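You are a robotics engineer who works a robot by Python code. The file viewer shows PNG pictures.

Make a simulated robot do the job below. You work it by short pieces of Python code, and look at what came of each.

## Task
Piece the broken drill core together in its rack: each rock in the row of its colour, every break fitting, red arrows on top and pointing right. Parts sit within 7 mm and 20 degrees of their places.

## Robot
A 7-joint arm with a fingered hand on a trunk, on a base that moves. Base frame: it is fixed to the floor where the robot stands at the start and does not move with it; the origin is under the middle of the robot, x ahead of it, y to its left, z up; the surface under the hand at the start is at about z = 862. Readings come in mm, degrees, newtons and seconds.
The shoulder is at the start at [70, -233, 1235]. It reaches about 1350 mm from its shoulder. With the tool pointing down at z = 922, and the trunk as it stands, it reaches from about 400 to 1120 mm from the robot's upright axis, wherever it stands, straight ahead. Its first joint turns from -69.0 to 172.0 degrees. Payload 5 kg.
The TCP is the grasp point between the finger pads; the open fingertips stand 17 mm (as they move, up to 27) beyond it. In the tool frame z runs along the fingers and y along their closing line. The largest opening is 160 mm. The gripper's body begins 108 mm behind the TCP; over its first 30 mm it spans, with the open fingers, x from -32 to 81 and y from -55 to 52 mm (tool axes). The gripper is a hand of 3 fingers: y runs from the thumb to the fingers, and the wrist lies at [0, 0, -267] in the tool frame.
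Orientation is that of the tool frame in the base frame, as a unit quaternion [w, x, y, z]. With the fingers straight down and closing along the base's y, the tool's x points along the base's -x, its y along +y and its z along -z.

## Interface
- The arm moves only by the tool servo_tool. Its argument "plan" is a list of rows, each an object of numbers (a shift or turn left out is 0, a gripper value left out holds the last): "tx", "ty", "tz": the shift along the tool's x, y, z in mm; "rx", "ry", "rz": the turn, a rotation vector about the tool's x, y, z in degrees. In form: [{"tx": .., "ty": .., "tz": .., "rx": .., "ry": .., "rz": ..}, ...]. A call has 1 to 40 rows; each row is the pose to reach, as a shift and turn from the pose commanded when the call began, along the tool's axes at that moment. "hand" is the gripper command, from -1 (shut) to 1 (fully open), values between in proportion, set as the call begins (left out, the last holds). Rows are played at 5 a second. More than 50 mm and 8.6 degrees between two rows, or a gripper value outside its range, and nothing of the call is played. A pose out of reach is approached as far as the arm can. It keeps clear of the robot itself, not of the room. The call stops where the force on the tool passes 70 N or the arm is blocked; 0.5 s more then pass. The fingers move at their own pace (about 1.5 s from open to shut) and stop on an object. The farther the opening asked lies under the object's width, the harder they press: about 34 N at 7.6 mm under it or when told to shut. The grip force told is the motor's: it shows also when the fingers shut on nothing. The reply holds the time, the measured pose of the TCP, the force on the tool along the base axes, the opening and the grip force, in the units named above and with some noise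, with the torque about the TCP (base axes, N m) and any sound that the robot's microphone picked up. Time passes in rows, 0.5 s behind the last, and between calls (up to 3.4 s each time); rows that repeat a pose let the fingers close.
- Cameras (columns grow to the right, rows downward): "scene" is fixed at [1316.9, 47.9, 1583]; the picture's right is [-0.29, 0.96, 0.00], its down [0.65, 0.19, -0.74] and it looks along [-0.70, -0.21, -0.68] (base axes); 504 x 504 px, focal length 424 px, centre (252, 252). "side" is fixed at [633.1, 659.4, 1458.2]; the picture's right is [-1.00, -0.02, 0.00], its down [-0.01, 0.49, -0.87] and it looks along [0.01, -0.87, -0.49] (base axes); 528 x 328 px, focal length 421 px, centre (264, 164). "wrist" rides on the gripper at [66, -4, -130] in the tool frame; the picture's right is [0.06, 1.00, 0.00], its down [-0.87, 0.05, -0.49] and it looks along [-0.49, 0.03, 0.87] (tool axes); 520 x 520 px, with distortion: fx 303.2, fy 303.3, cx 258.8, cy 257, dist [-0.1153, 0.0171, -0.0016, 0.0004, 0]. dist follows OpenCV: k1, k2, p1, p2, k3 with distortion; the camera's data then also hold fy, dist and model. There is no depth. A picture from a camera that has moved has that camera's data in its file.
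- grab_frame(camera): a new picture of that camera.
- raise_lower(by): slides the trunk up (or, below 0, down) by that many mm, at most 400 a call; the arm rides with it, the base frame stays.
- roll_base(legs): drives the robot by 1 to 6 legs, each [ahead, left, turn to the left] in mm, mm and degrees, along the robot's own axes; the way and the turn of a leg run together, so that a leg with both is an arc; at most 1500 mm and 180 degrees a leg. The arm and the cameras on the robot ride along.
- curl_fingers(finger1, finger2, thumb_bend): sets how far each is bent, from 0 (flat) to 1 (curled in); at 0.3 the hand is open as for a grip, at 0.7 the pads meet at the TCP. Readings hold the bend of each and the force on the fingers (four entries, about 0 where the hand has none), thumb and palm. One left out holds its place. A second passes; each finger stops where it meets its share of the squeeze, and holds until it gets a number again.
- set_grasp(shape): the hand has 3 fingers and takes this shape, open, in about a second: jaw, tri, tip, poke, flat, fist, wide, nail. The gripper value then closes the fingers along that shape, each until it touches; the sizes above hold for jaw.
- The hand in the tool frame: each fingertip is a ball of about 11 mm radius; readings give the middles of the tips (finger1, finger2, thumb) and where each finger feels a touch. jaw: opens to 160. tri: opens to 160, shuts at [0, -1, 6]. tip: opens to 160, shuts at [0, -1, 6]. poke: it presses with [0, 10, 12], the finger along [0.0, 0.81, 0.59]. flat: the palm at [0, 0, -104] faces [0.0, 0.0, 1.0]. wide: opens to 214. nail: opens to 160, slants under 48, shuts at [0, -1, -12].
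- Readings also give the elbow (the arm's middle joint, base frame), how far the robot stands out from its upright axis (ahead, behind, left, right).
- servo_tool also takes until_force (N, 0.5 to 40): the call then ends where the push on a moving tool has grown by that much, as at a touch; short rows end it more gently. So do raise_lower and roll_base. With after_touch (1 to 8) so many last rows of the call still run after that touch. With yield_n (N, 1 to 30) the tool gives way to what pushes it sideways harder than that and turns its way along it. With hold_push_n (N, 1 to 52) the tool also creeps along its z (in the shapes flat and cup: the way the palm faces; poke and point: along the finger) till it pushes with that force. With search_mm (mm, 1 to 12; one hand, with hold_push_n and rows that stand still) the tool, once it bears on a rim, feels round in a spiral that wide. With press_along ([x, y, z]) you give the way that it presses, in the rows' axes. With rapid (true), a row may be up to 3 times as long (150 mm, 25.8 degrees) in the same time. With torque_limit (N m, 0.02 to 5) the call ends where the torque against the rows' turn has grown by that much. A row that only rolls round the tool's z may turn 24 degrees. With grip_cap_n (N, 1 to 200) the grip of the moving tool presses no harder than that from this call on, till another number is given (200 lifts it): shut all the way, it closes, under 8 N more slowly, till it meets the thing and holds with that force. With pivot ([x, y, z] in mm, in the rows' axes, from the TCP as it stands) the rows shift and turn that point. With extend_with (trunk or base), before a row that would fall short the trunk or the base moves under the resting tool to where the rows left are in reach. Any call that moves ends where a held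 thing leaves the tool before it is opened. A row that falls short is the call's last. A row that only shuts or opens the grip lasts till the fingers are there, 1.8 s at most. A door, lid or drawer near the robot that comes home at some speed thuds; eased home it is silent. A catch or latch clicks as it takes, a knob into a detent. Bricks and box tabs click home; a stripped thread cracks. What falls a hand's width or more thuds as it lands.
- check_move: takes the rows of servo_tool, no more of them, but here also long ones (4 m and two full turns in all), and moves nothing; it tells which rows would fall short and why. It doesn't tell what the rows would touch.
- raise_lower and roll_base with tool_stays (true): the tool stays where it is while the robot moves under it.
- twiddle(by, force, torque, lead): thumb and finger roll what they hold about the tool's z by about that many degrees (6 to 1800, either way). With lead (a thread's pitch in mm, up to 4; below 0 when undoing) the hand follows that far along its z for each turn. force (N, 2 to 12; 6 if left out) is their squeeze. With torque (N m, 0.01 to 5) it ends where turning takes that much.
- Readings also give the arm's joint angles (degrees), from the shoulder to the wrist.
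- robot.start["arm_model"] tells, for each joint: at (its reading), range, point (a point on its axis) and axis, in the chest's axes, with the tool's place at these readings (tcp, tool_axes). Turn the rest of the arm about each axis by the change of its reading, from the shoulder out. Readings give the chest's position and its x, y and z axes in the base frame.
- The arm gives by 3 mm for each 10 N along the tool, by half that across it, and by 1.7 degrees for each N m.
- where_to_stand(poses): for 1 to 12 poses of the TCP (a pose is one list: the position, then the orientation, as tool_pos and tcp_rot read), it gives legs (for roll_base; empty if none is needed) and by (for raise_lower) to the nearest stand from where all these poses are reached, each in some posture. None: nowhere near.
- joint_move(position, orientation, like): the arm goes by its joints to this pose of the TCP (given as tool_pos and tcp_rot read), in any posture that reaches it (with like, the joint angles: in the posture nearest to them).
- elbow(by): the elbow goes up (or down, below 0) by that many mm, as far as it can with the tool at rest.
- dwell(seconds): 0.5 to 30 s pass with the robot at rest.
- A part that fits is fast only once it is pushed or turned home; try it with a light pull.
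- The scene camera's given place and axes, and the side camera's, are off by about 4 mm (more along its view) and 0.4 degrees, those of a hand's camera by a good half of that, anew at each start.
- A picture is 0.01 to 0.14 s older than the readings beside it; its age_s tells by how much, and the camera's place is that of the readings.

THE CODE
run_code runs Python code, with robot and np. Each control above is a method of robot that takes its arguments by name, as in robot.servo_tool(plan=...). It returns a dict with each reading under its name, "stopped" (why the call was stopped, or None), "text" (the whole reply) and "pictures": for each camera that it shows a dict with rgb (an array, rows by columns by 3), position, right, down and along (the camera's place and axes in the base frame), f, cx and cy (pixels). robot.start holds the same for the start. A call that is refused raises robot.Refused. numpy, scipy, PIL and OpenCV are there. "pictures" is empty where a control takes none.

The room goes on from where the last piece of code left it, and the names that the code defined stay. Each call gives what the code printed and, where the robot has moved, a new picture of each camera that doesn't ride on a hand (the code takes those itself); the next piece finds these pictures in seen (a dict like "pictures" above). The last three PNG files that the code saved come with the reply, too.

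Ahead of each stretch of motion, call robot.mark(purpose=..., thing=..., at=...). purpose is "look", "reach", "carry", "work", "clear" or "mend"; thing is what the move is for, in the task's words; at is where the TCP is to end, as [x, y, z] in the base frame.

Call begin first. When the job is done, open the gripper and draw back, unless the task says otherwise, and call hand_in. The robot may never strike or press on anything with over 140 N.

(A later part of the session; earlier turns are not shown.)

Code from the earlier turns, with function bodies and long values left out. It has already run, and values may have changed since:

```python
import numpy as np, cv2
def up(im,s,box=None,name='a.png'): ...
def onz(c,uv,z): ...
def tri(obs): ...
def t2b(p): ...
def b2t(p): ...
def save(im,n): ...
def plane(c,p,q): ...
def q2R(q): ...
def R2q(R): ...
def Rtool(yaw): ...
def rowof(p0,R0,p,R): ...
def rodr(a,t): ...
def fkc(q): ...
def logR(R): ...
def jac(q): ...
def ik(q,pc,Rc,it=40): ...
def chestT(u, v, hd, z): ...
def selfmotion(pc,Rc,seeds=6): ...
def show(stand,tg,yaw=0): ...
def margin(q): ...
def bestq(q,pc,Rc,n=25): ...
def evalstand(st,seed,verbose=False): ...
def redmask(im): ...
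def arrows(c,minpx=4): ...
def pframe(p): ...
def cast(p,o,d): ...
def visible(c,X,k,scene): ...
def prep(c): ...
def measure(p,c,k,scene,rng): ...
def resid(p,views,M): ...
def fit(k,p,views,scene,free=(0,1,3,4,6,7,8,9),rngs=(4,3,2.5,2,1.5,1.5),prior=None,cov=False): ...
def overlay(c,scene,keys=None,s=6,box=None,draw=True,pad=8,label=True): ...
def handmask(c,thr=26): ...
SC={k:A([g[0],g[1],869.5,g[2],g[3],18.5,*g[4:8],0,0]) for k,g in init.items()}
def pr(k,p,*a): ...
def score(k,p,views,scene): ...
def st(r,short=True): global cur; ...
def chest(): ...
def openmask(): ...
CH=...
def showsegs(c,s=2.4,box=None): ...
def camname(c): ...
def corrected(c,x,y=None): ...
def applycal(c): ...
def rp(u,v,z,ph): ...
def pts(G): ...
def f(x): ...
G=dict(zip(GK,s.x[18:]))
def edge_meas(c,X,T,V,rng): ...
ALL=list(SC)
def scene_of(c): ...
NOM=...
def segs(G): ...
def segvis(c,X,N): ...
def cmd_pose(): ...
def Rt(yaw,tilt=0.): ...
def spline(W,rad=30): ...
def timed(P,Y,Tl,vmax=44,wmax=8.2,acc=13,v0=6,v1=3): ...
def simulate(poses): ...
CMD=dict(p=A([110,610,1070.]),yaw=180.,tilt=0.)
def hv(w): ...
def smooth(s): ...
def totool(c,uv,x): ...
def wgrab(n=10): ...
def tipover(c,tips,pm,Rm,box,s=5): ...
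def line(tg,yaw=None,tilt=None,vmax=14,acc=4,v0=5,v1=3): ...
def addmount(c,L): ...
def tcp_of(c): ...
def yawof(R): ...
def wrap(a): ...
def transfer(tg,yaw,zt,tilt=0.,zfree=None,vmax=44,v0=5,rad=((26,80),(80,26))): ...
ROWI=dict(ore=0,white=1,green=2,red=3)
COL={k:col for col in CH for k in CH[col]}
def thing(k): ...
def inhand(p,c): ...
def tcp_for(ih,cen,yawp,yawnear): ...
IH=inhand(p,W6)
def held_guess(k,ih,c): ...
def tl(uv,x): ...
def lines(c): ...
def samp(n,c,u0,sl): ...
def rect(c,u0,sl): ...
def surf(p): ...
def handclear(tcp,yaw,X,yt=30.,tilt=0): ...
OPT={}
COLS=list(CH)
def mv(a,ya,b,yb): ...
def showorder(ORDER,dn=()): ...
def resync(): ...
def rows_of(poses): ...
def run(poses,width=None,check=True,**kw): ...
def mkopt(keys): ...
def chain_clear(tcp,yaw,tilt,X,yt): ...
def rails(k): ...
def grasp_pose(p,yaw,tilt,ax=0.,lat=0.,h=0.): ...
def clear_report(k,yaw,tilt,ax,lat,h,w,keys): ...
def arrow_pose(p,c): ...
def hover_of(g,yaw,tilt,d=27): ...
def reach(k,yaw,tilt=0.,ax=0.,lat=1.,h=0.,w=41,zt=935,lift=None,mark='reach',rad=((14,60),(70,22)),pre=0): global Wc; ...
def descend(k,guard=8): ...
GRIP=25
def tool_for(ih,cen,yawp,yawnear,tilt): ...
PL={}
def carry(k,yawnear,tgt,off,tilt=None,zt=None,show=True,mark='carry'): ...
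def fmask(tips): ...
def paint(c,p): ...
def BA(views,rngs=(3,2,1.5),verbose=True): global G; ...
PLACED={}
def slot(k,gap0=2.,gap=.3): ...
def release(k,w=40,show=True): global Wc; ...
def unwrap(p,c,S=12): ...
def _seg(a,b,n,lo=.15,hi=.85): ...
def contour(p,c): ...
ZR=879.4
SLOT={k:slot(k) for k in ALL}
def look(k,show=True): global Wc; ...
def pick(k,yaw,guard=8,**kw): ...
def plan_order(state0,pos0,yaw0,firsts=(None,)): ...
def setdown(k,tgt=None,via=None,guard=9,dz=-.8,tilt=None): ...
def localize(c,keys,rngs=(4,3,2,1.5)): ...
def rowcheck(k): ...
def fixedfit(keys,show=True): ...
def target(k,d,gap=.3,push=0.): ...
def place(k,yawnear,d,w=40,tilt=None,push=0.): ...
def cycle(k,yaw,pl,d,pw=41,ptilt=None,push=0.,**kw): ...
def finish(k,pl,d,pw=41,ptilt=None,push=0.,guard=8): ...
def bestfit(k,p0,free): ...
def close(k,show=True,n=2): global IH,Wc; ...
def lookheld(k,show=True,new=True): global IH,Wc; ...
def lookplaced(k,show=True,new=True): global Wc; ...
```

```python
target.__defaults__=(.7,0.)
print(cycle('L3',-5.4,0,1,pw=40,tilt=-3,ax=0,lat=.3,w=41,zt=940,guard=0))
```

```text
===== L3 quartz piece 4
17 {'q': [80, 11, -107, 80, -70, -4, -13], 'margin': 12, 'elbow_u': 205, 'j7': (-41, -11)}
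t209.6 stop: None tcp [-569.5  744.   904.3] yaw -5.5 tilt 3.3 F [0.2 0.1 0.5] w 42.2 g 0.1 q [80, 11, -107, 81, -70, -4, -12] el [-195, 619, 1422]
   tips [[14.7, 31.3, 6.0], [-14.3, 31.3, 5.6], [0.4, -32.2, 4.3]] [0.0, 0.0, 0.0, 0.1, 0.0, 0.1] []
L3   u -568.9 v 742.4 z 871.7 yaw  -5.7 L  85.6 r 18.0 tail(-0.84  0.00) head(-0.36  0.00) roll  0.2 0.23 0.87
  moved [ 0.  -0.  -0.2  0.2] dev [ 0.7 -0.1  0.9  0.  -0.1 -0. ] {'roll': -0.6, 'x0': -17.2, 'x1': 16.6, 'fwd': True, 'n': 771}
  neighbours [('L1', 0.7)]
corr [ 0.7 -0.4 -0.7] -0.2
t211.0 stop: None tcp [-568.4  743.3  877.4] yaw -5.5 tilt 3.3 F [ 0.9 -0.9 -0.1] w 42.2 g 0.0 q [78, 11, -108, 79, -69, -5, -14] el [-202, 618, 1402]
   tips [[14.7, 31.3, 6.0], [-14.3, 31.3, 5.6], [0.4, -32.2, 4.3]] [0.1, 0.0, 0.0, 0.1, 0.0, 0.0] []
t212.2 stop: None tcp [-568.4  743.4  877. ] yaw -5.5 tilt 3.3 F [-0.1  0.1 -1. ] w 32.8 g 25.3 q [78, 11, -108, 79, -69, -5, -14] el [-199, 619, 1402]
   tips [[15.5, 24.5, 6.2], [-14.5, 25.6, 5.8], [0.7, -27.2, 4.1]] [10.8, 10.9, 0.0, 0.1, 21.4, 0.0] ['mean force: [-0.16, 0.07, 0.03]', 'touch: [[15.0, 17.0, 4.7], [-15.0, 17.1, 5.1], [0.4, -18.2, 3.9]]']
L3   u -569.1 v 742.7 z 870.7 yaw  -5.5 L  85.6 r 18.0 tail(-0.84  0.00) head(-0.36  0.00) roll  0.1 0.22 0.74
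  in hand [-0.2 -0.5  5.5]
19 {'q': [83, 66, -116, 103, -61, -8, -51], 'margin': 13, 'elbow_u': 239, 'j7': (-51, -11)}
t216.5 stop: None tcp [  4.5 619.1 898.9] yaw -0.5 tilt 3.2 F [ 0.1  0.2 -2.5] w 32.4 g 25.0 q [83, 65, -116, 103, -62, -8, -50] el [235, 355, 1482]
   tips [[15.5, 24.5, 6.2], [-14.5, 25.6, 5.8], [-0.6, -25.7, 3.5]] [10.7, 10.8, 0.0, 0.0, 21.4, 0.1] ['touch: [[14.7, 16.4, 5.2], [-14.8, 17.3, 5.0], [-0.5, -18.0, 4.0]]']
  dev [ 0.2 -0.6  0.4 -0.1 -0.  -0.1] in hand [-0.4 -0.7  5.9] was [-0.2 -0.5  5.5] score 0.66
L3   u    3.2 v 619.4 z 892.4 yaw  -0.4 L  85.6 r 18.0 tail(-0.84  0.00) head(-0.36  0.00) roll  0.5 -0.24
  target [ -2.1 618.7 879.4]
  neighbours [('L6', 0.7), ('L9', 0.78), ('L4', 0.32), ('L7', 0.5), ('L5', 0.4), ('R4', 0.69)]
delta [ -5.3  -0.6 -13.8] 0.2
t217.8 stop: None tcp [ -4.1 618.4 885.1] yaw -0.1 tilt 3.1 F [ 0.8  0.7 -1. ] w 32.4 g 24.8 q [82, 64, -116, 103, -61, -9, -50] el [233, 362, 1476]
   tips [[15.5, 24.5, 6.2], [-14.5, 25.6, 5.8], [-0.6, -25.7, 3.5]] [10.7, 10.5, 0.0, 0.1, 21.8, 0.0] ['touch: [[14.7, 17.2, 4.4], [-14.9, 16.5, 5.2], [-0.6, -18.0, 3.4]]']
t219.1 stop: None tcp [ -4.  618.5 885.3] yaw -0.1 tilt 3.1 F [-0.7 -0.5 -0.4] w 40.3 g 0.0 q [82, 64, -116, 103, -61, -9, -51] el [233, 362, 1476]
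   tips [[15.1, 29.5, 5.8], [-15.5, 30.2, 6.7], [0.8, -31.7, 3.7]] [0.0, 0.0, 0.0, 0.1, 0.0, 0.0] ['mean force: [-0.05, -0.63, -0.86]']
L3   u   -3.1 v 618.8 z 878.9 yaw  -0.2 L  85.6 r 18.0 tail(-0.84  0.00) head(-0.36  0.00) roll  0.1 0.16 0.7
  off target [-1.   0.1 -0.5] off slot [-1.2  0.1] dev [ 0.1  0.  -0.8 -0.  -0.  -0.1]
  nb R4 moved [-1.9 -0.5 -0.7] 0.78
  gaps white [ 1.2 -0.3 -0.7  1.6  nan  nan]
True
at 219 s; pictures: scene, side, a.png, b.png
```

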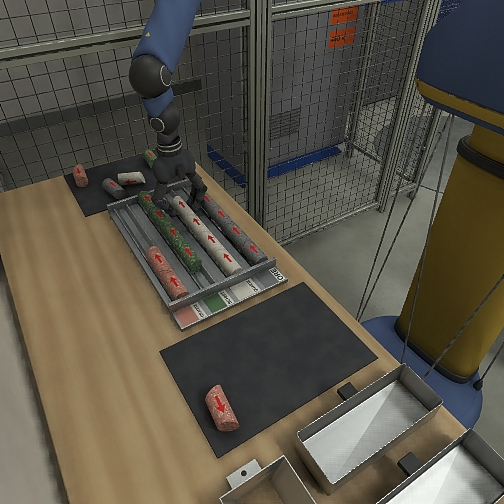

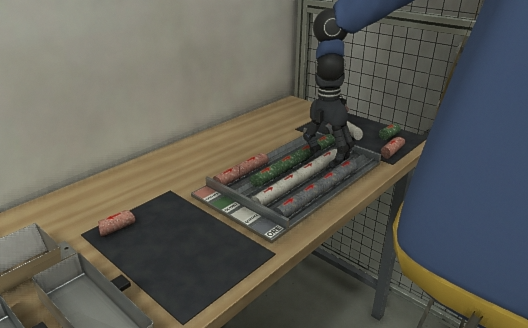

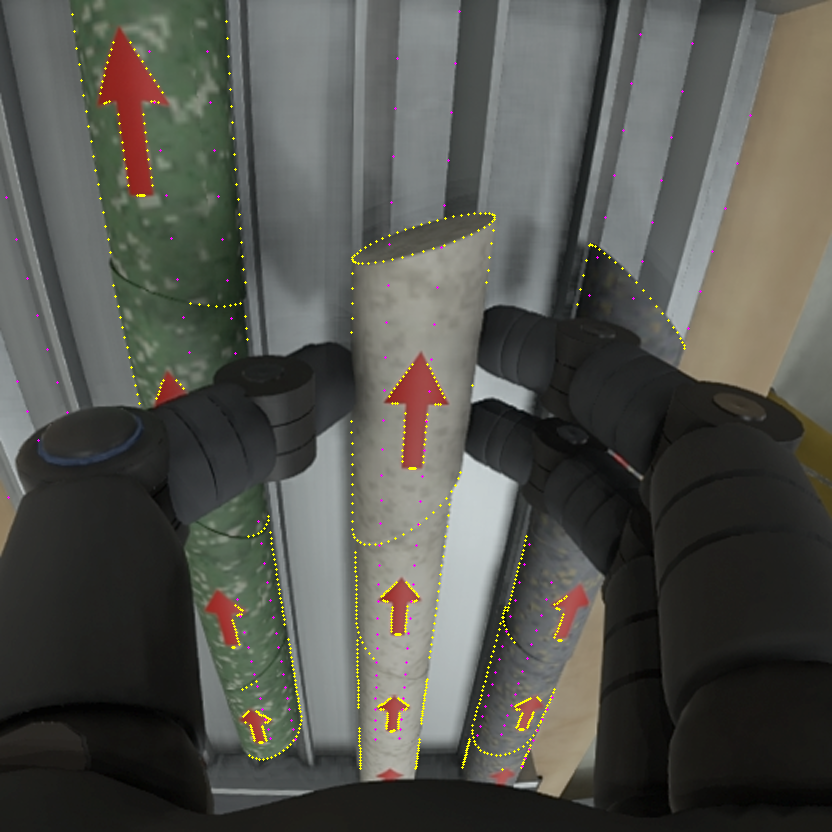

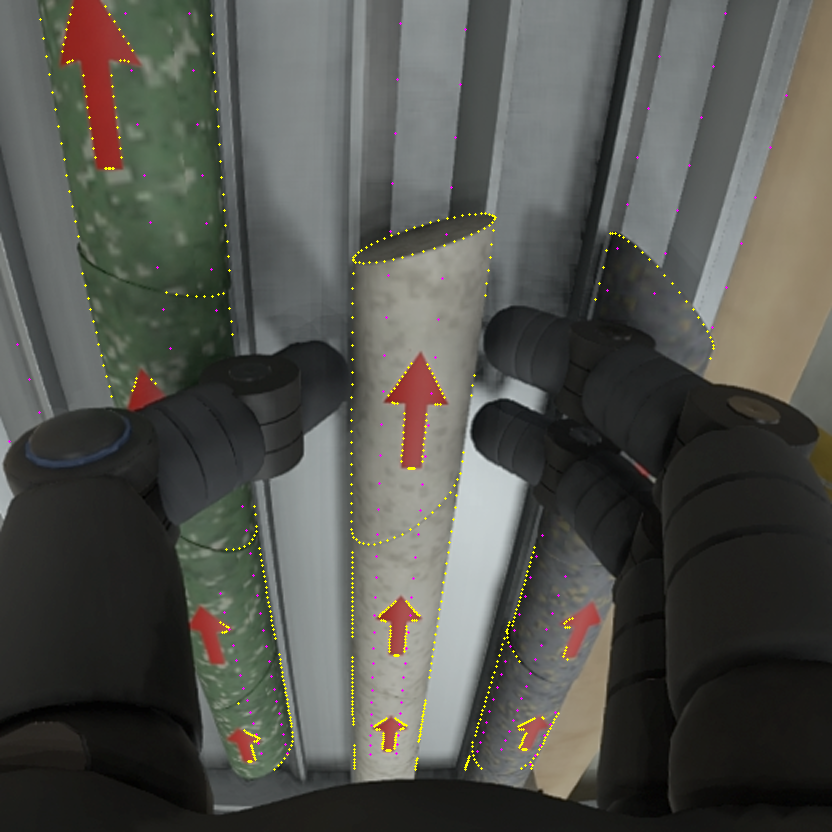

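```python
def gap_target(k):
    col=COL[k]; i=CH[col].index(k); v0=G['vc']+(ROWI[col]-1.5)*70
    if i==0: a=b2t(rp(G['uL'],v0,ZR,G['phi']))[0]; nb=CH[col][1]; b=SC[nb][0]-NOM[nb]/2
    else: b=b2t(rp(G['uR'],v0,ZR,G['phi']))[0]; nb=CH[col][3]; a=SC[nb][0]+NOM[nb]/2
    s=slot(k); s[0]=(a+b)/2; s[1]=b2t(rp(s[0],v0,ZR,G['phi']))[1]; return s,b-a-NOM[k]
print('=====R8'); ok=pick('R8',-2.9,tilt=-3,ax=0,lat=.3,w=42,zt=940,guard=0)
if ok:
    s_,sl=gap_target('R8'); print(s_,sl); print(carry('R8',0,s_,[0,0,40],zt=940))
```

```text
=====R8
13 {'q': [85, 78, -118, 81, -60, 4, -81], 'margin': 19, 'elbow_u': 295, 'j7': (-81, -50)}
t222.2 stop: None tcp [312.9 585.8 903.7] yaw -2.6 tilt 3.3 F [ 0.3 -0.3 -0.1] w 43.7 g 0.1 q [85, 78, -118, 81, -60, 4, -81] el [286, 240, 1498]
   tips [[15.0, 31.7, 5.9], [-15.4, 32.1, 5.8], [0.1, -33.3, 3.5]] [0.1, 0.0, 0.1, 0.1, 0.0, 0.1] []
R8   u  312.9 v 583.8 z 871.7 yaw  -3.1 L  70.0 r 18.0 tail( 0.00  0.00) head(-0.36  0.00) roll  0.3 0.23 0.57
  moved [-0.  -0.1 -0.2  0.3] dev [ 0.5 -0.9  0.3 -0.1 -0.  -0. ] {'roll': -0.5, 'x0': -17.3, 'x1': 16.2, 'fwd': True, 'n': 791}
  neighbours []
corr [-1.  -0.7  0.6] -0.5
t223.6 stop: None tcp [312.9 584.3 877. ] yaw -3.5 tilt 2.9 F [-0.2  0.6  0.1] w 43.7 g 0.2 q [82, 77, -118, 80, -57, 4, -80] el [286, 250, 1493]
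   tips [[15.0, 31.7, 5.9], [-15.4, 32.1, 5.8], [0.1, -33.3, 3.5]] [0.1, 0.0, 0.1, 0.1, 0.0, 0.0] []
t225.6 stop: None tcp [313.3 584.  878.5] yaw -3.5 tilt 3.1 F [ 0.1 -0.7  0. ] w 33.5 g 25.4 q [82, 77, -118, 80, -57, 4, -80] el [286, 247, 1490]
   tips [[15.2, 26.0, 5.7], [-14.7, 25.7, 4.5], [-0.1, -26.0, 3.7]] [10.7, 10.8, 0.1, 0.1, 21.4, 0.0] ['mean force: [-0.08, 0.05, 0.21]', 'touch: [[15.7, 17.9, 4.9], [-15.5, 17.4, 5.6], [-0.1, -17.8, 3.6]]']
R8   u  313.0 v 582.7 z 871.4 yaw  -2.9 L  70.0 r 18.0 tail( 0.00  0.00) head(-0.36  0.00) roll  0.6 0.25 0.59
  in hand [ 0.1 -0.2  6.1]
[-264.01912939  689.88347143  879.4       ] 6.063279269458803
19 {'q': [83, 41, -110, 102, -68, -8, -27], 'margin': 15, 'elbow_u': 298, 'j7': (-80, -27)}
t230.5 stop: None tcp [-263.   689.7  926.1] yaw -0.5 tilt 3.0 F [ 0.2  0.3 -2.1] w 33.2 g 24.8 q [84, 41, -112, 103, -67, -7, -27] el [79, 527, 1469]
   tips [[14.5, 24.7, 6.1], [-14.7, 25.7, 4.5], [-0.1, -26.0, 3.7]] [10.5, 10.7, 0.0, 0.1, 21.1, 0.1] ['touch: [[15.3, 18.4, 5.2], [-14.5, 18.3, 5.1], [0.1, -18.6, 4.2]]']
  dev [ 0.2  0.2 -0.3  0.   0.   0. ] in hand [-0.  -0.3  6.3] was [ 0.1 -0.2  6.1] score 0.78
R8   u -263.7 v 689.6 z 919.4 yaw  -0.2 L  70.0 r 18.0 tail( 0.00  0.00) head(-0.36  0.00) roll  0.8 0.12
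  target [-264.   689.9  879.4]
  neighbours [('L10', 0.65), ('L8', 0.56), ('R1', 0.56), ('R10', 0.78), ('R6', 0.62)]
True
at 231 s; pictures: scene, side, b.png, a.png
```

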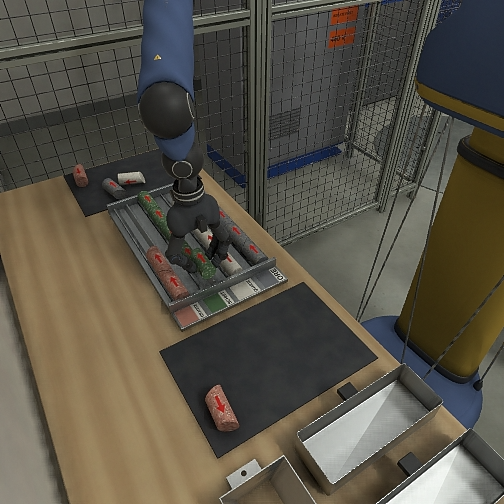

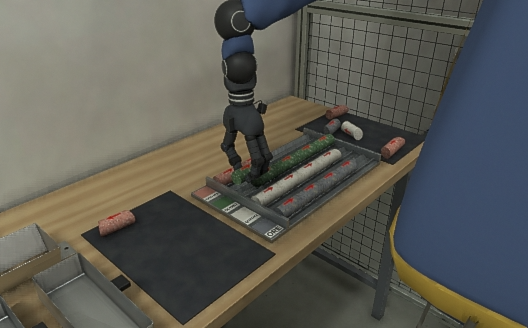

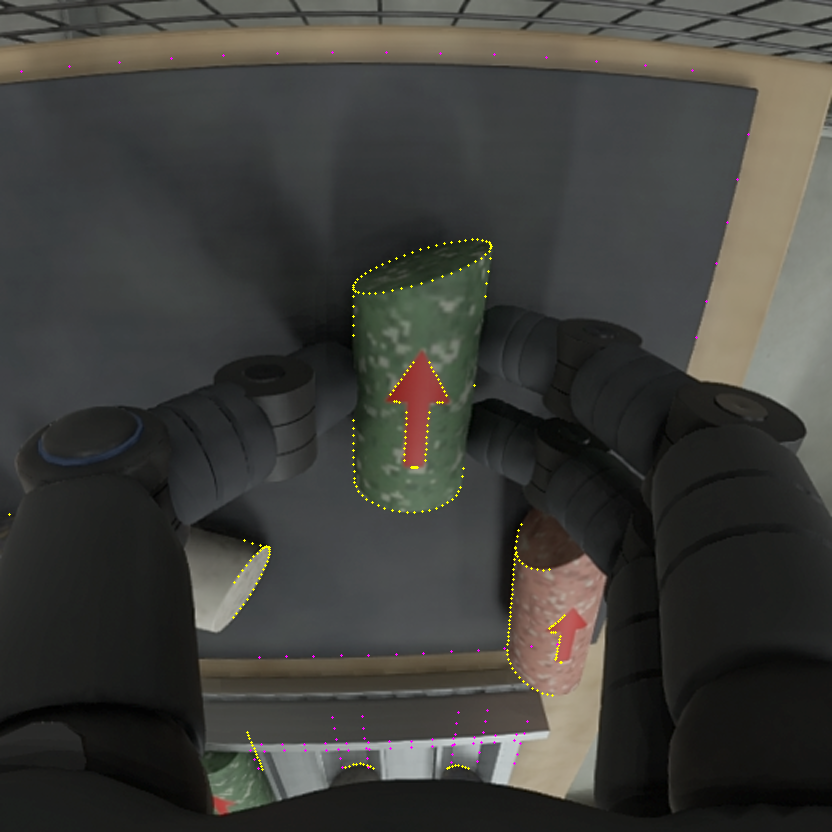

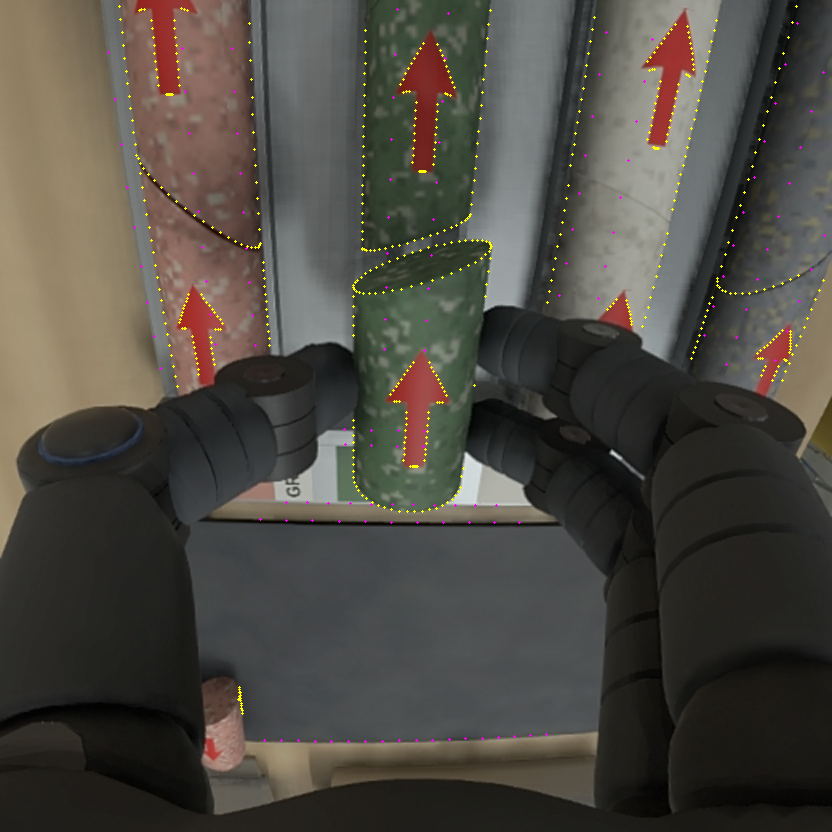

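```python
print(CMD)
print(list(PLACED))
print(PL.get('R8'))
for k in ALL: print(k, COL[k], np.round(SC[k],1))
print(lookheld('R8'))
```

```text
{'p': array([-264.10192761,  689.96049419,  925.51752427]), 'yaw': np.float64(-0.7271657201238213), 'tilt': np.float64(-3.0), 'pitch': 0}
['R7', 'L10', 'L2', 'L8', 'L6', 'R1', 'L9', 'L4', 'R10', 'L7', 'R6', 'L5', 'R4', 'L3']
{'tgt': array([-264.01912939,  689.88347143,  879.4       ]), 'tilt': -3}
L1 red [-566.9  813.9  871.7  174.2   70.2   18.    -0.4    0.     0.4    0.     0.     0. ]
L2 ore [-180.1  550.5  879.3   -0.5   90.3   18.    -0.8    0.     0.4    0.     0.6   -0.1]
L3 white [ -3.1 618.8 878.9  -0.2  85.6  18.   -0.8   0.   -0.4   0.    0.1   0. ]
L4 green [-100.6  689.4  880.2    0.4  100.3   18.    -0.8    0.     0.8    0.     0.9    0. ]
L5 ore [-15.9 548.6 879.6  -0.1  89.9  18.   -0.4   0.    0.8   0.   -0.2   0. ]
L6 green [ 73.  688.  879.4  -0.3  85.5  18.    0.4   0.    0.    0.   -0.3   0. ]
L7 ore [-98.6 548.3 880.   -0.2  75.   18.    0.4   0.   -0.4   0.    0.1   0. ]
L8 white [-256.2  619.6  879.    -0.1   90.4   18.     0.     0.     0.4    0.     0.     0.1]
L9 green [ -9.5 689.4 879.4  -0.2  79.6  18.    0.8   0.    0.4   0.    0.1   0.2]
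L10 red [-259.6  759.8  879.2   -0.2   80.5   18.     0.     0.     0.8    0.     0.1   -0.1]
R1 red [-170.3  759.4  879.9   -0.4   95.    18.     0.8    0.    -0.4    0.     0.     0.5]
R2 red [335.6 810.5 871.7 174.4  74.5  18.   -0.8   0.    0.    0.    0.    0. ]
R3 ore [208.  744.3 871.7  11.4  80.   18.    0.8   0.    0.    0.    0.    0. ]
R4 white [-94.7 619.1 878.2  -0.3  95.3  18.    0.8   0.   -0.8   0.    0.2   0. ]
R5 white [237.4 682.5 871.7  68.4  70.2  18.   -0.4   0.    0.    0.  -90.    0. ]
R6 white [-176.5  619.7  878.6   -0.3   70.2   18.     0.4    0.     0.8    0.     0.4    0. ]
R7 ore [-263.3  550.4  878.8    0.1   75.1   18.     0.     0.    -0.8    0.     0.6    0. ]
R8 green [-263.7  689.6  919.4   -0.2   70.    18.     0.     0.    -0.4    0.     0.8    0.1]
R9 red [210.4 522.8 871.7   3.9  89.9  18.    0.4   0.   -0.8   0.    0.    0. ]
R10 green [-188.5  688.9  879.1   -0.1   75.1   18.    -0.4    0.    -0.8    0.     0.     0. ]
  dev [ 0.2  0.2 -0.3  0.   0.   0. ] in hand [-0.  -0.3  6.3] was [-0.  -0.3  6.3] score 0.78
R8   u -263.7 v 689.6 z 919.4 yaw  -0.2 L  70.0 r 18.0 tail( 0.00  0.00) head(-0.36  0.00) roll  0.8 0.12
  target [-264.   689.9  879.4]
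  neighbours [('L10', 0.65), ('L8', 0.56), ('R1', 0.56), ('R10', 0.78), ('R6', 0.62)]
True
at 231 s; pictures: a.png
```

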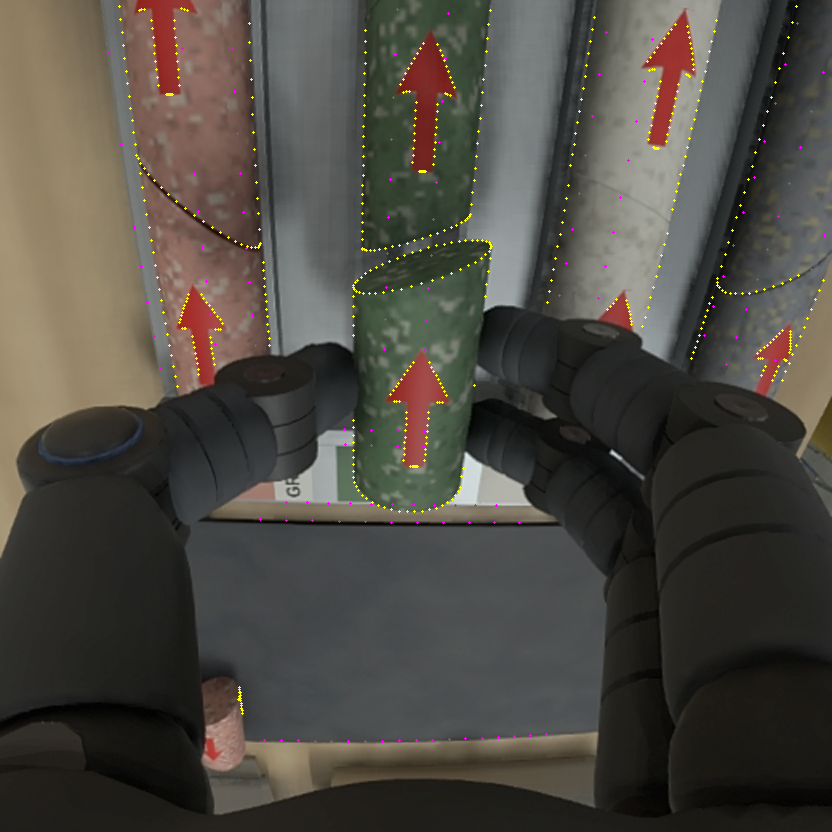

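```python
robot.mark(purpose='carry',thing=thing('R8'),at=t2b(CMD['p']-[0,0,40.8]).tolist())
r=setdown('R8',via=[[0,0,30],[0,0,3]],guard=6)
print(r['stopped'],r['ft_force'])
if not r['stopped'] and r['ft_force'][2]<6 and np.hypot(*r['ft_force'][:2])<7:
    release('R8',40); rowcheck('R8')
else:
    lookheld('R8')
```

```text
delta [ -0.3   0.3 -40.8] -0.1
t233.0 stop: None tcp [-264.5  690.4  885.5] yaw -0.5 tilt 3.0 F [ 1.1 -0.2 -0.8] w 33.2 g 25.7 q [81, 40, -112, 100, -65, -9, -28] el [67, 530, 1445]
   tips [[15.3, 26.7, 5.8], [-14.7, 25.7, 4.5], [-0.1, -26.0, 3.7]] [10.8, 10.8, 0.0, 0.0, 21.3, 0.0] ['touch: [[15.0, 18.6, 5.4], [-15.1, 17.9, 4.9], [-0.3, -17.1, 3.9]]']
None [-0.9, -0.7, -0.8]
t233.8 stop: None tcp [-264.4  690.2  885.2] yaw -0.5 tilt 3.0 F [-0.1 -0.8 -0.7] w 38.6 g 0.0 q [81, 40, -112, 100, -65, -9, -28] el [68, 530, 1443]
   tips [[14.4, 29.3, 5.6], [-15.0, 28.4, 5.3], [0.1, -29.0, 3.9]] [0.0, 0.0, 0.0, 0.0, 0.1, 0.0] ['mean force: [-0.05, -0.37, 0.33]']
R8   u -266.2 v 690.5 z 878.9 yaw  -0.2 L  70.0 r 18.0 tail( 0.00  0.00) head(-0.36  0.00) roll  0.1 0.24 0.7
  off target [-2.2  0.6 -0.5] off slot [-1.2  0.6] dev [ 0.6  0.7  1.1  0.1  0.  -0. ]
  nb R10 moved [-0.6  0.3 -0.3] 0.83
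  gaps green [0.8 4.6 1.  1.1 0.  0.4]
at 234 s; pictures: scene, side, b.png
```

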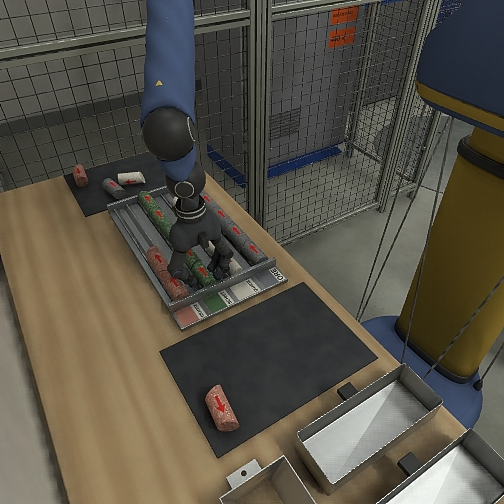

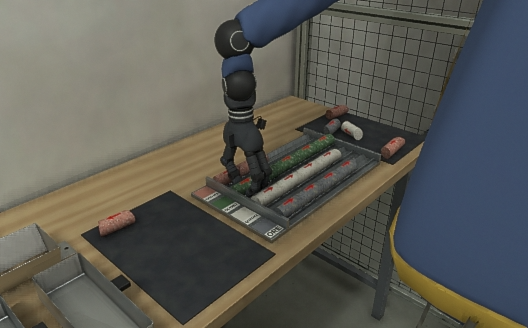

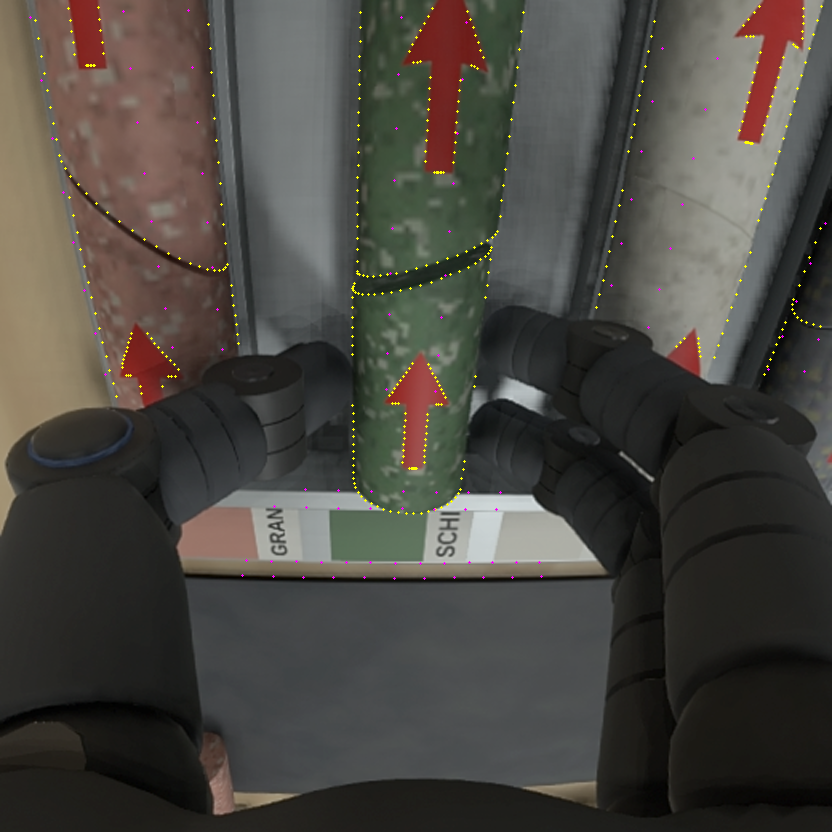

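```python
print(clear_report('L1',-5.8,0,0,.3,0,42,ALL))
ok=cycle('L1',-5.8,-180,1,pw=41,push=1.0,tilt=0,lat=.3,w=42,zt=940,guard=0)
print(ok)
```

```text
own f4.0 t2.3  nb f99.0 t99.0  mat 7.5
===== L1 granite piece 3
13 {'q': [81, 9, -108, 72, -69, -3, -18], 'margin': 14, 'elbow_u': 77, 'j7': (-28, -16)}
t236.7 stop: None tcp [-568.3  813.5  904.3] yaw -5.9 tilt 0.0 F [ 0.4 -0.   0.7] w 43.7 g 0.0 q [80, 9, -107, 72, -69, -4, -18] el [-216, 621, 1422]
   tips [[15.3, 30.9, 5.4], [-14.9, 31.0, 6.2], [-0.1, -33.2, 4.2]] [0.1, 0.0, 0.1, 0.0, 0.0, 0.0] []
L1   u -567.5 v 813.9 z 871.7 yaw 174.2 L  70.2 r 18.0 tail(-0.36  0.00) head( 0.36  0.00) roll -0.7 0.25 0.82
  moved [-0.6  0.  -0.  -0.7] dev [ 0.6 -0.1  0.1 -0.  -0.  -0. ] {'roll': 0.2, 'x0': -17.7, 'x1': 16.4, 'fwd': True, 'n': 837}
  neighbours []
corr [ 1.1  0.  -0.6] -0.1
t238.1 stop: None tcp [-566.6  813.2  876.8] yaw -5.9 tilt 0.1 F [ 0.   0.4 -1.2] w 43.7 g 0.0 q [79, 8, -109, 70, -67, -4, -19] el [-225, 621, 1410]
   tips [[15.3, 30.9, 5.4], [-14.9, 31.0, 6.2], [-0.1, -33.2, 4.2]] [0.0, 0.1, 0.1, 0.0, 0.0, 0.0] []
t239.1 stop: None tcp [-566.6  813.9  876.2] yaw -5.9 tilt 0.1 F [0.  0.6 0.4] w 32.9 g 24.9 q [79, 8, -109, 70, -67, -4, -19] el [-225, 621, 1410]
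   tips [[14.9, 24.9, 6.6], [-14.6, 24.5, 5.8], [0.0, -26.4, 3.0]] [11.2, 11.2, 0.0, 0.0, 22.4, 0.1] ['mean force: [-0.16, 0.01, 0.48]', 'touch: [[15.4, 18.1, 5.7], [-14.3, 17.6, 6.0], [-0.6, -18.2, 3.3]]']
L1   u -566.8 v 813.8 z 871.6 yaw 174.0 L  70.2 r 18.0 tail(-0.36  0.00) head( 0.36  0.00) roll -1.1 0.21 0.76
  in hand [ 0.2 -0.3  4.6]
27 {'q': [68, 53, -88, 88, -73, -13, 126], 'margin': 7, 'elbow_u': 166, 'j7': (-19, 127)}
t245.0 stop: None tcp [-81.9 760.2 899.5] yaw 179.9 tilt 0.1 F [-0.4  0.7 -1.9] w 31.9 g 25.1 q [72, 53, -96, 89, -70, -11, 128] el [160, 441, 1415]
   tips [[14.9, 24.9, 6.6], [-14.6, 24.5, 5.8], [0.0, -26.4, 3.0]] [11.4, 11.5, 0.0, 0.0, 22.9, 0.1] ['touch: [[15.0, 18.0, 6.5], [-14.7, 18.1, 6.4], [-0.1, -17.7, 4.3]]']
  dev [ 0.2 -0.   0.  -0.1 -0.   0. ] in hand [ 0.1 -0.3  5.1] was [ 0.2 -0.3  4.6] score 0.63
L1   u  -82.4 v 760.3 z 893.7 yaw  -0.4 L  70.2 r 18.0 tail(-0.36  0.00) head( 0.36  0.00) roll -1.7 0.13
  target [-88.1 759.1 879.4]
  neighbours [('R1', 0.85), ('L9', 0.63), ('L4', 0.67), ('R10', 0.03)]
delta [ -5.8  -1.2 -15.1] 0.1
t246.5 stop: None tcp [-87.6 758.2 883.6] yaw 179.9 tilt 0.1 F [1.6 1.  0.4] w 32.2 g 25.6 q [72, 52, -96, 88, -69, -11, 128] el [154, 444, 1408]
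   tips [[14.9, 24.9, 6.6], [-14.6, 24.5, 5.8], [0.0, -26.4, 3.0]] [11.9, 11.7, 0.0, 0.1, 22.5, 0.0] ['touch: [[15.2, 18.1, 6.8], [-15.1, 17.8, 6.0], [-0.3, -18.0, 3.5]]']
t247.8 stop: None tcp [-87.6 757.9 882.4] yaw 179.9 tilt 0.1 F [-0.3  0.4 -0.6] w 41.7 g 0.1 q [71, 52, -96, 88, -69, -11, 128] el [154, 444, 1408]
   tips [[15.0, 31.1, 5.9], [-15.4, 29.0, 5.8], [0.3, -31.8, 3.4]] [0.0, 0.0, 0.1, 0.1, 0.0, 0.0] ['mean force: [-0.15, -0.64, 0.64]']
L1   u  -88.0 v 758.0 z 879.1 yaw  -0.4 L  70.2 r 18.0 tail(-0.36  0.00) head( 0.36  0.00) roll -0.9 0.2 0.71
  off target [ 0.2 -1.1 -0.3] off slot [ 1.2 -1.1] dev [-0.7 -0.7  0.6 -0.1 -0.1  0.1]
  nb R1 moved [-0.5 -0.7 -0.7] 0.86
  gaps red [2.1 1.3 0.4 nan nan nan]
True
at 248 s; pictures: scene, side, a.png, b.png
```

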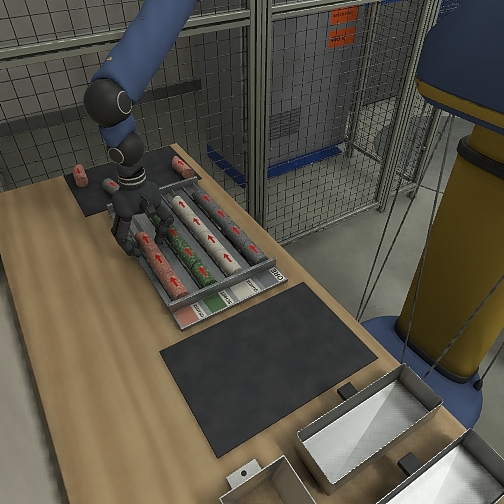

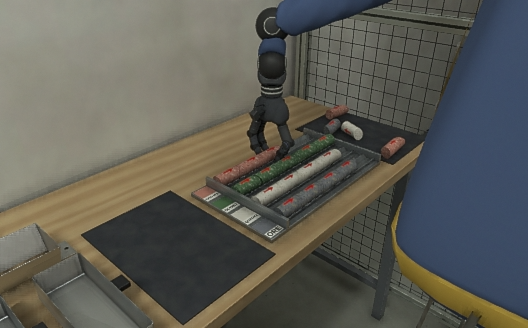

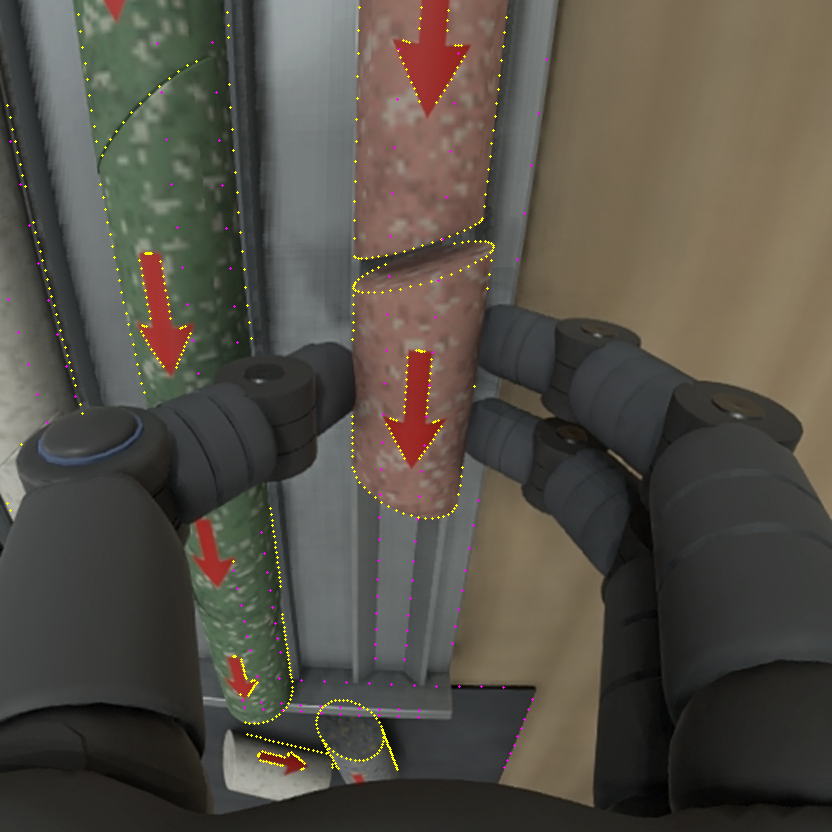

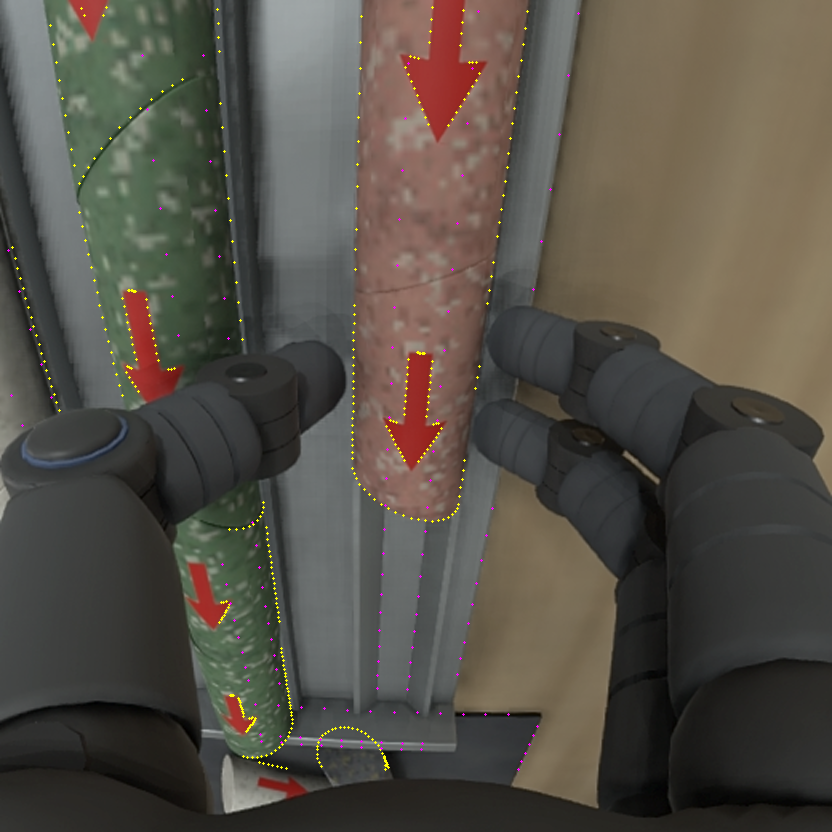

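```python
S,D=fixedfit(CH['green']+['L10','R1','L8','R7'])
print(G)
print(clear_report('L6',-180,0,-5,.3,0,41,ALL))
im=S['rgb']
save(up(im[150:330,90:300],6),'b.png') if True else None
```

```text
R8 u -265.7 (model -266.2) score 0.53 | R10 u -187.6 (model -189.1) score 0.69 | L4 u -98.7 (model -100.6) score 0.45 | L9 u -9.9 (model -9.5) score 0.32 | L6 u 73.5 (model 73.0) score 0.25 | L10 u -259.1 (model -259.6) score 0.37 | R1 u -55.6 (model -170.8) score 0.23 | L8 u -255.6 (model -256.2) score 0.39 | R7 u -262.7 (model -263.3) score 0.39 | 
{'phi': np.float64(-0.2500664448071613), 'uL': np.float64(-302.2235472953823), 'uR': np.float64(115.71326866562688), 't': np.float64(7.3569910046416265), 'zw': np.float64(885.3365206218813), 'zf': np.float64(862.0705101246175), 'v0': np.float64(515.185939934773), 'v1': np.float64(792.6585545309663), 'ulab': np.float64(-360.486954829135), 'zm': np.float64(851.9543494278138), 'aL': np.float64(-632.8237042872995), 'bL': np.float64(-381.5869549362429), 'cL': np.float64(484.16480074225956), 'dL': np.float64(854.9806068758764), 'aR': np.float64(147.9046769664808), 'bR': np.float64(400.2105992826928), 'cR': np.float64(483.347333065368), 'dR': np.float64(854.6047758064921), 'phm': np.float64(-0.2038991092216271), 'pitch': np.float64(70.00942578009958), 'hw': np.float64(8.321472410999018), 'vc': np.float64(654.1243429786891)}
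own f3.4 t1.8  nb f10.1 t26.8  mat 15.2
Traceback (most recent call last):
  File "code75", line 6, in <module>
    save(up(im[150:330,90:300],6),'b.png') if True else None
    ~~~~^^^^^^^^^^^^^^^^^^^^^^^^^^^^^^^^^^
  File "code4", line 21, in save
    def save(im,n): Image.fromarray(im).save(n)
                    ~~~~~~~~~~~~~~~^^^^
AttributeError: 'NoneType' object has no attribute '__array_interface__'
at 248 s; pictures: a.png
```

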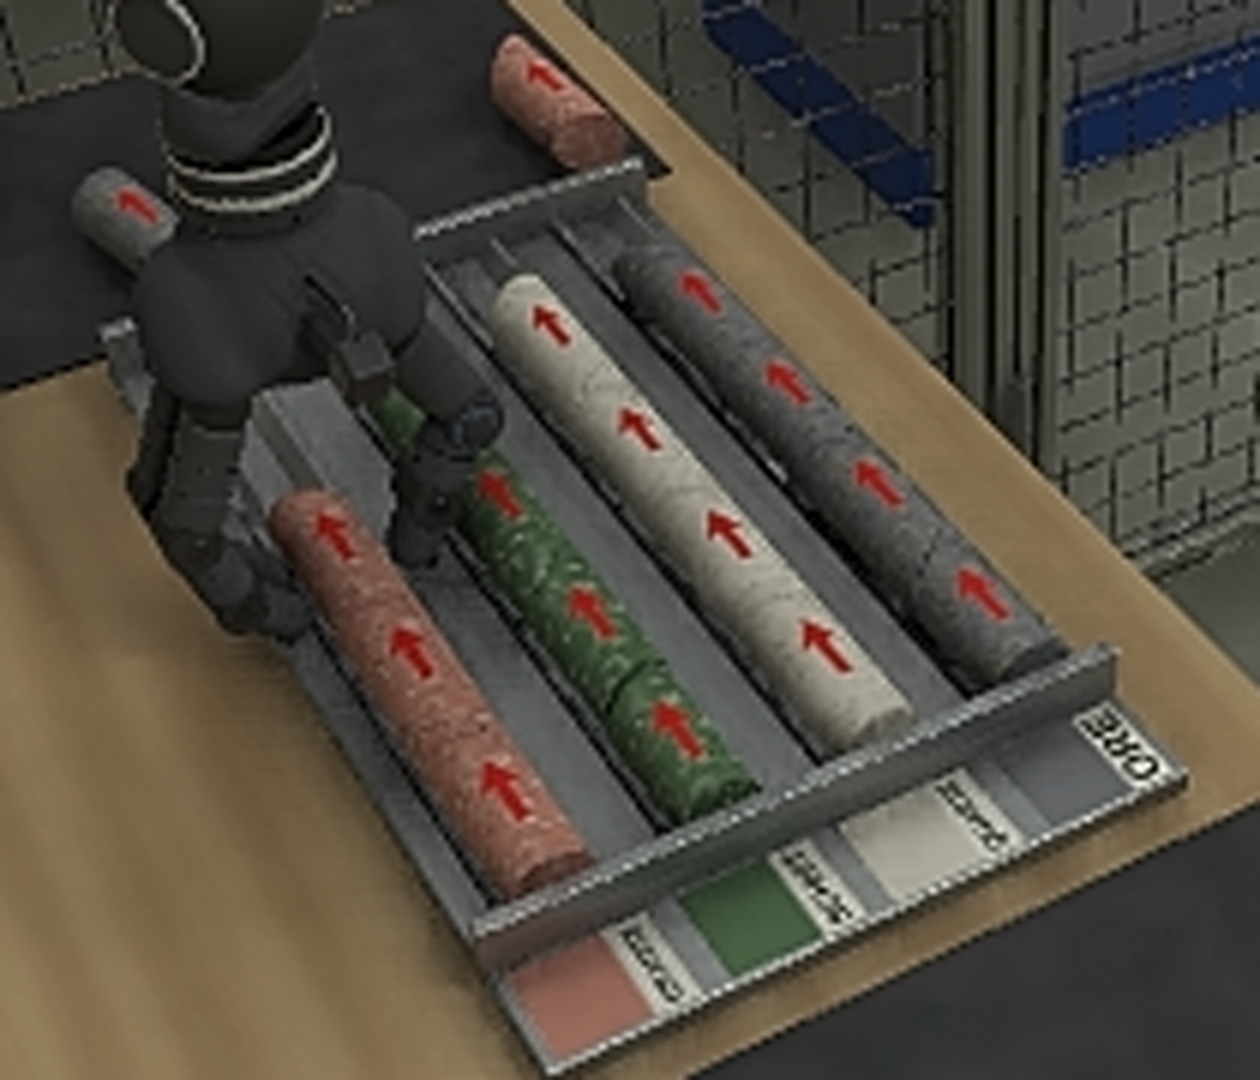

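```python
ok=pick('L6',-180,guard=8,tilt=0,ax=-4,lat=.3,w=41,zt=935)
print(ok)
```

```text
9 {'q': [72, 67, -96, 93, -67, -8, 118], 'margin': 12, 'elbow_u': 246, 'j7': (118, 129)}
t250.1 stop: None tcp [ 67.3 689.3 912.1] yaw 180.0 tilt 0.1 F [-0.6  1.  -0.6] w 41.1 g 0.1 q [73, 67, -97, 93, -67, -8, 118] el [240, 339, 1444]
   tips [[15.0, 31.1, 5.9], [-14.7, 30.8, 6.1], [0.7, -32.5, 5.1]] [0.1, 0.0, 0.1, 0.0, 0.0, 0.1] []
L6   u   72.6 v 688.1 z 879.4 yaw  -0.3 L  85.5 r 18.0 tail( 0.36  0.00) head( 0.00  0.00) roll  0.1 0.28 0.73
  moved [-0.4  0.1  0.1  0.4] dev [ 0.9 -0.  -0.   0.   0.  -0.1] {'roll': 0.2, 'x0': -17.6, 'x1': 16.4, 'fwd': True, 'n': 815}
  neighbours [('L3', 0.66), ('L9', 0.68)]
corr [ 0.9 -1.4 -0.4] -0.1
t251.8 stop: None tcp [ 69.7 687.3 885.4] yaw 180.0 tilt 0.1 F [-0.3  0.2 -0.4] w 41.1 g 0.2 q [71, 66, -98, 92, -65, -9, 117] el [240, 342, 1436]
   tips [[15.0, 31.1, 5.9], [-14.7, 30.8, 6.1], [0.7, -32.5, 5.1]] [0.0, 0.1, 0.0, 0.1, 0.1, 0.0] []
t252.9 stop: None tcp [ 69.3 688.3 884.3] yaw 179.9 tilt 0.1 F [-0.7 -0.9  0. ] w 31.3 g 25.2 q [71, 66, -98, 92, -65, -9, 117] el [240, 342, 1436]
   tips [[14.7, 26.2, 5.8], [-15.6, 25.8, 5.8], [0.2, -26.1, 3.8]] [12.2, 11.0, 0.0, 0.1, 22.8, 0.0] ['mean force: [0.06, -0.03, 0.66]', 'touch: [[15.6, 18.0, 5.6], [-15.4, 17.5, 5.9], [0.2, -16.6, 4.2]]']
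L6   u   73.0 v 688.5 z 879.0 yaw  -0.0 L  85.5 r 18.0 tail( 0.36  0.00) head( 0.00  0.00) roll -1.6 0.2 0.84
  in hand [-3.7  0.3  4.9]
True
at 253 s; pictures: scene, side, a.png, b.png
```

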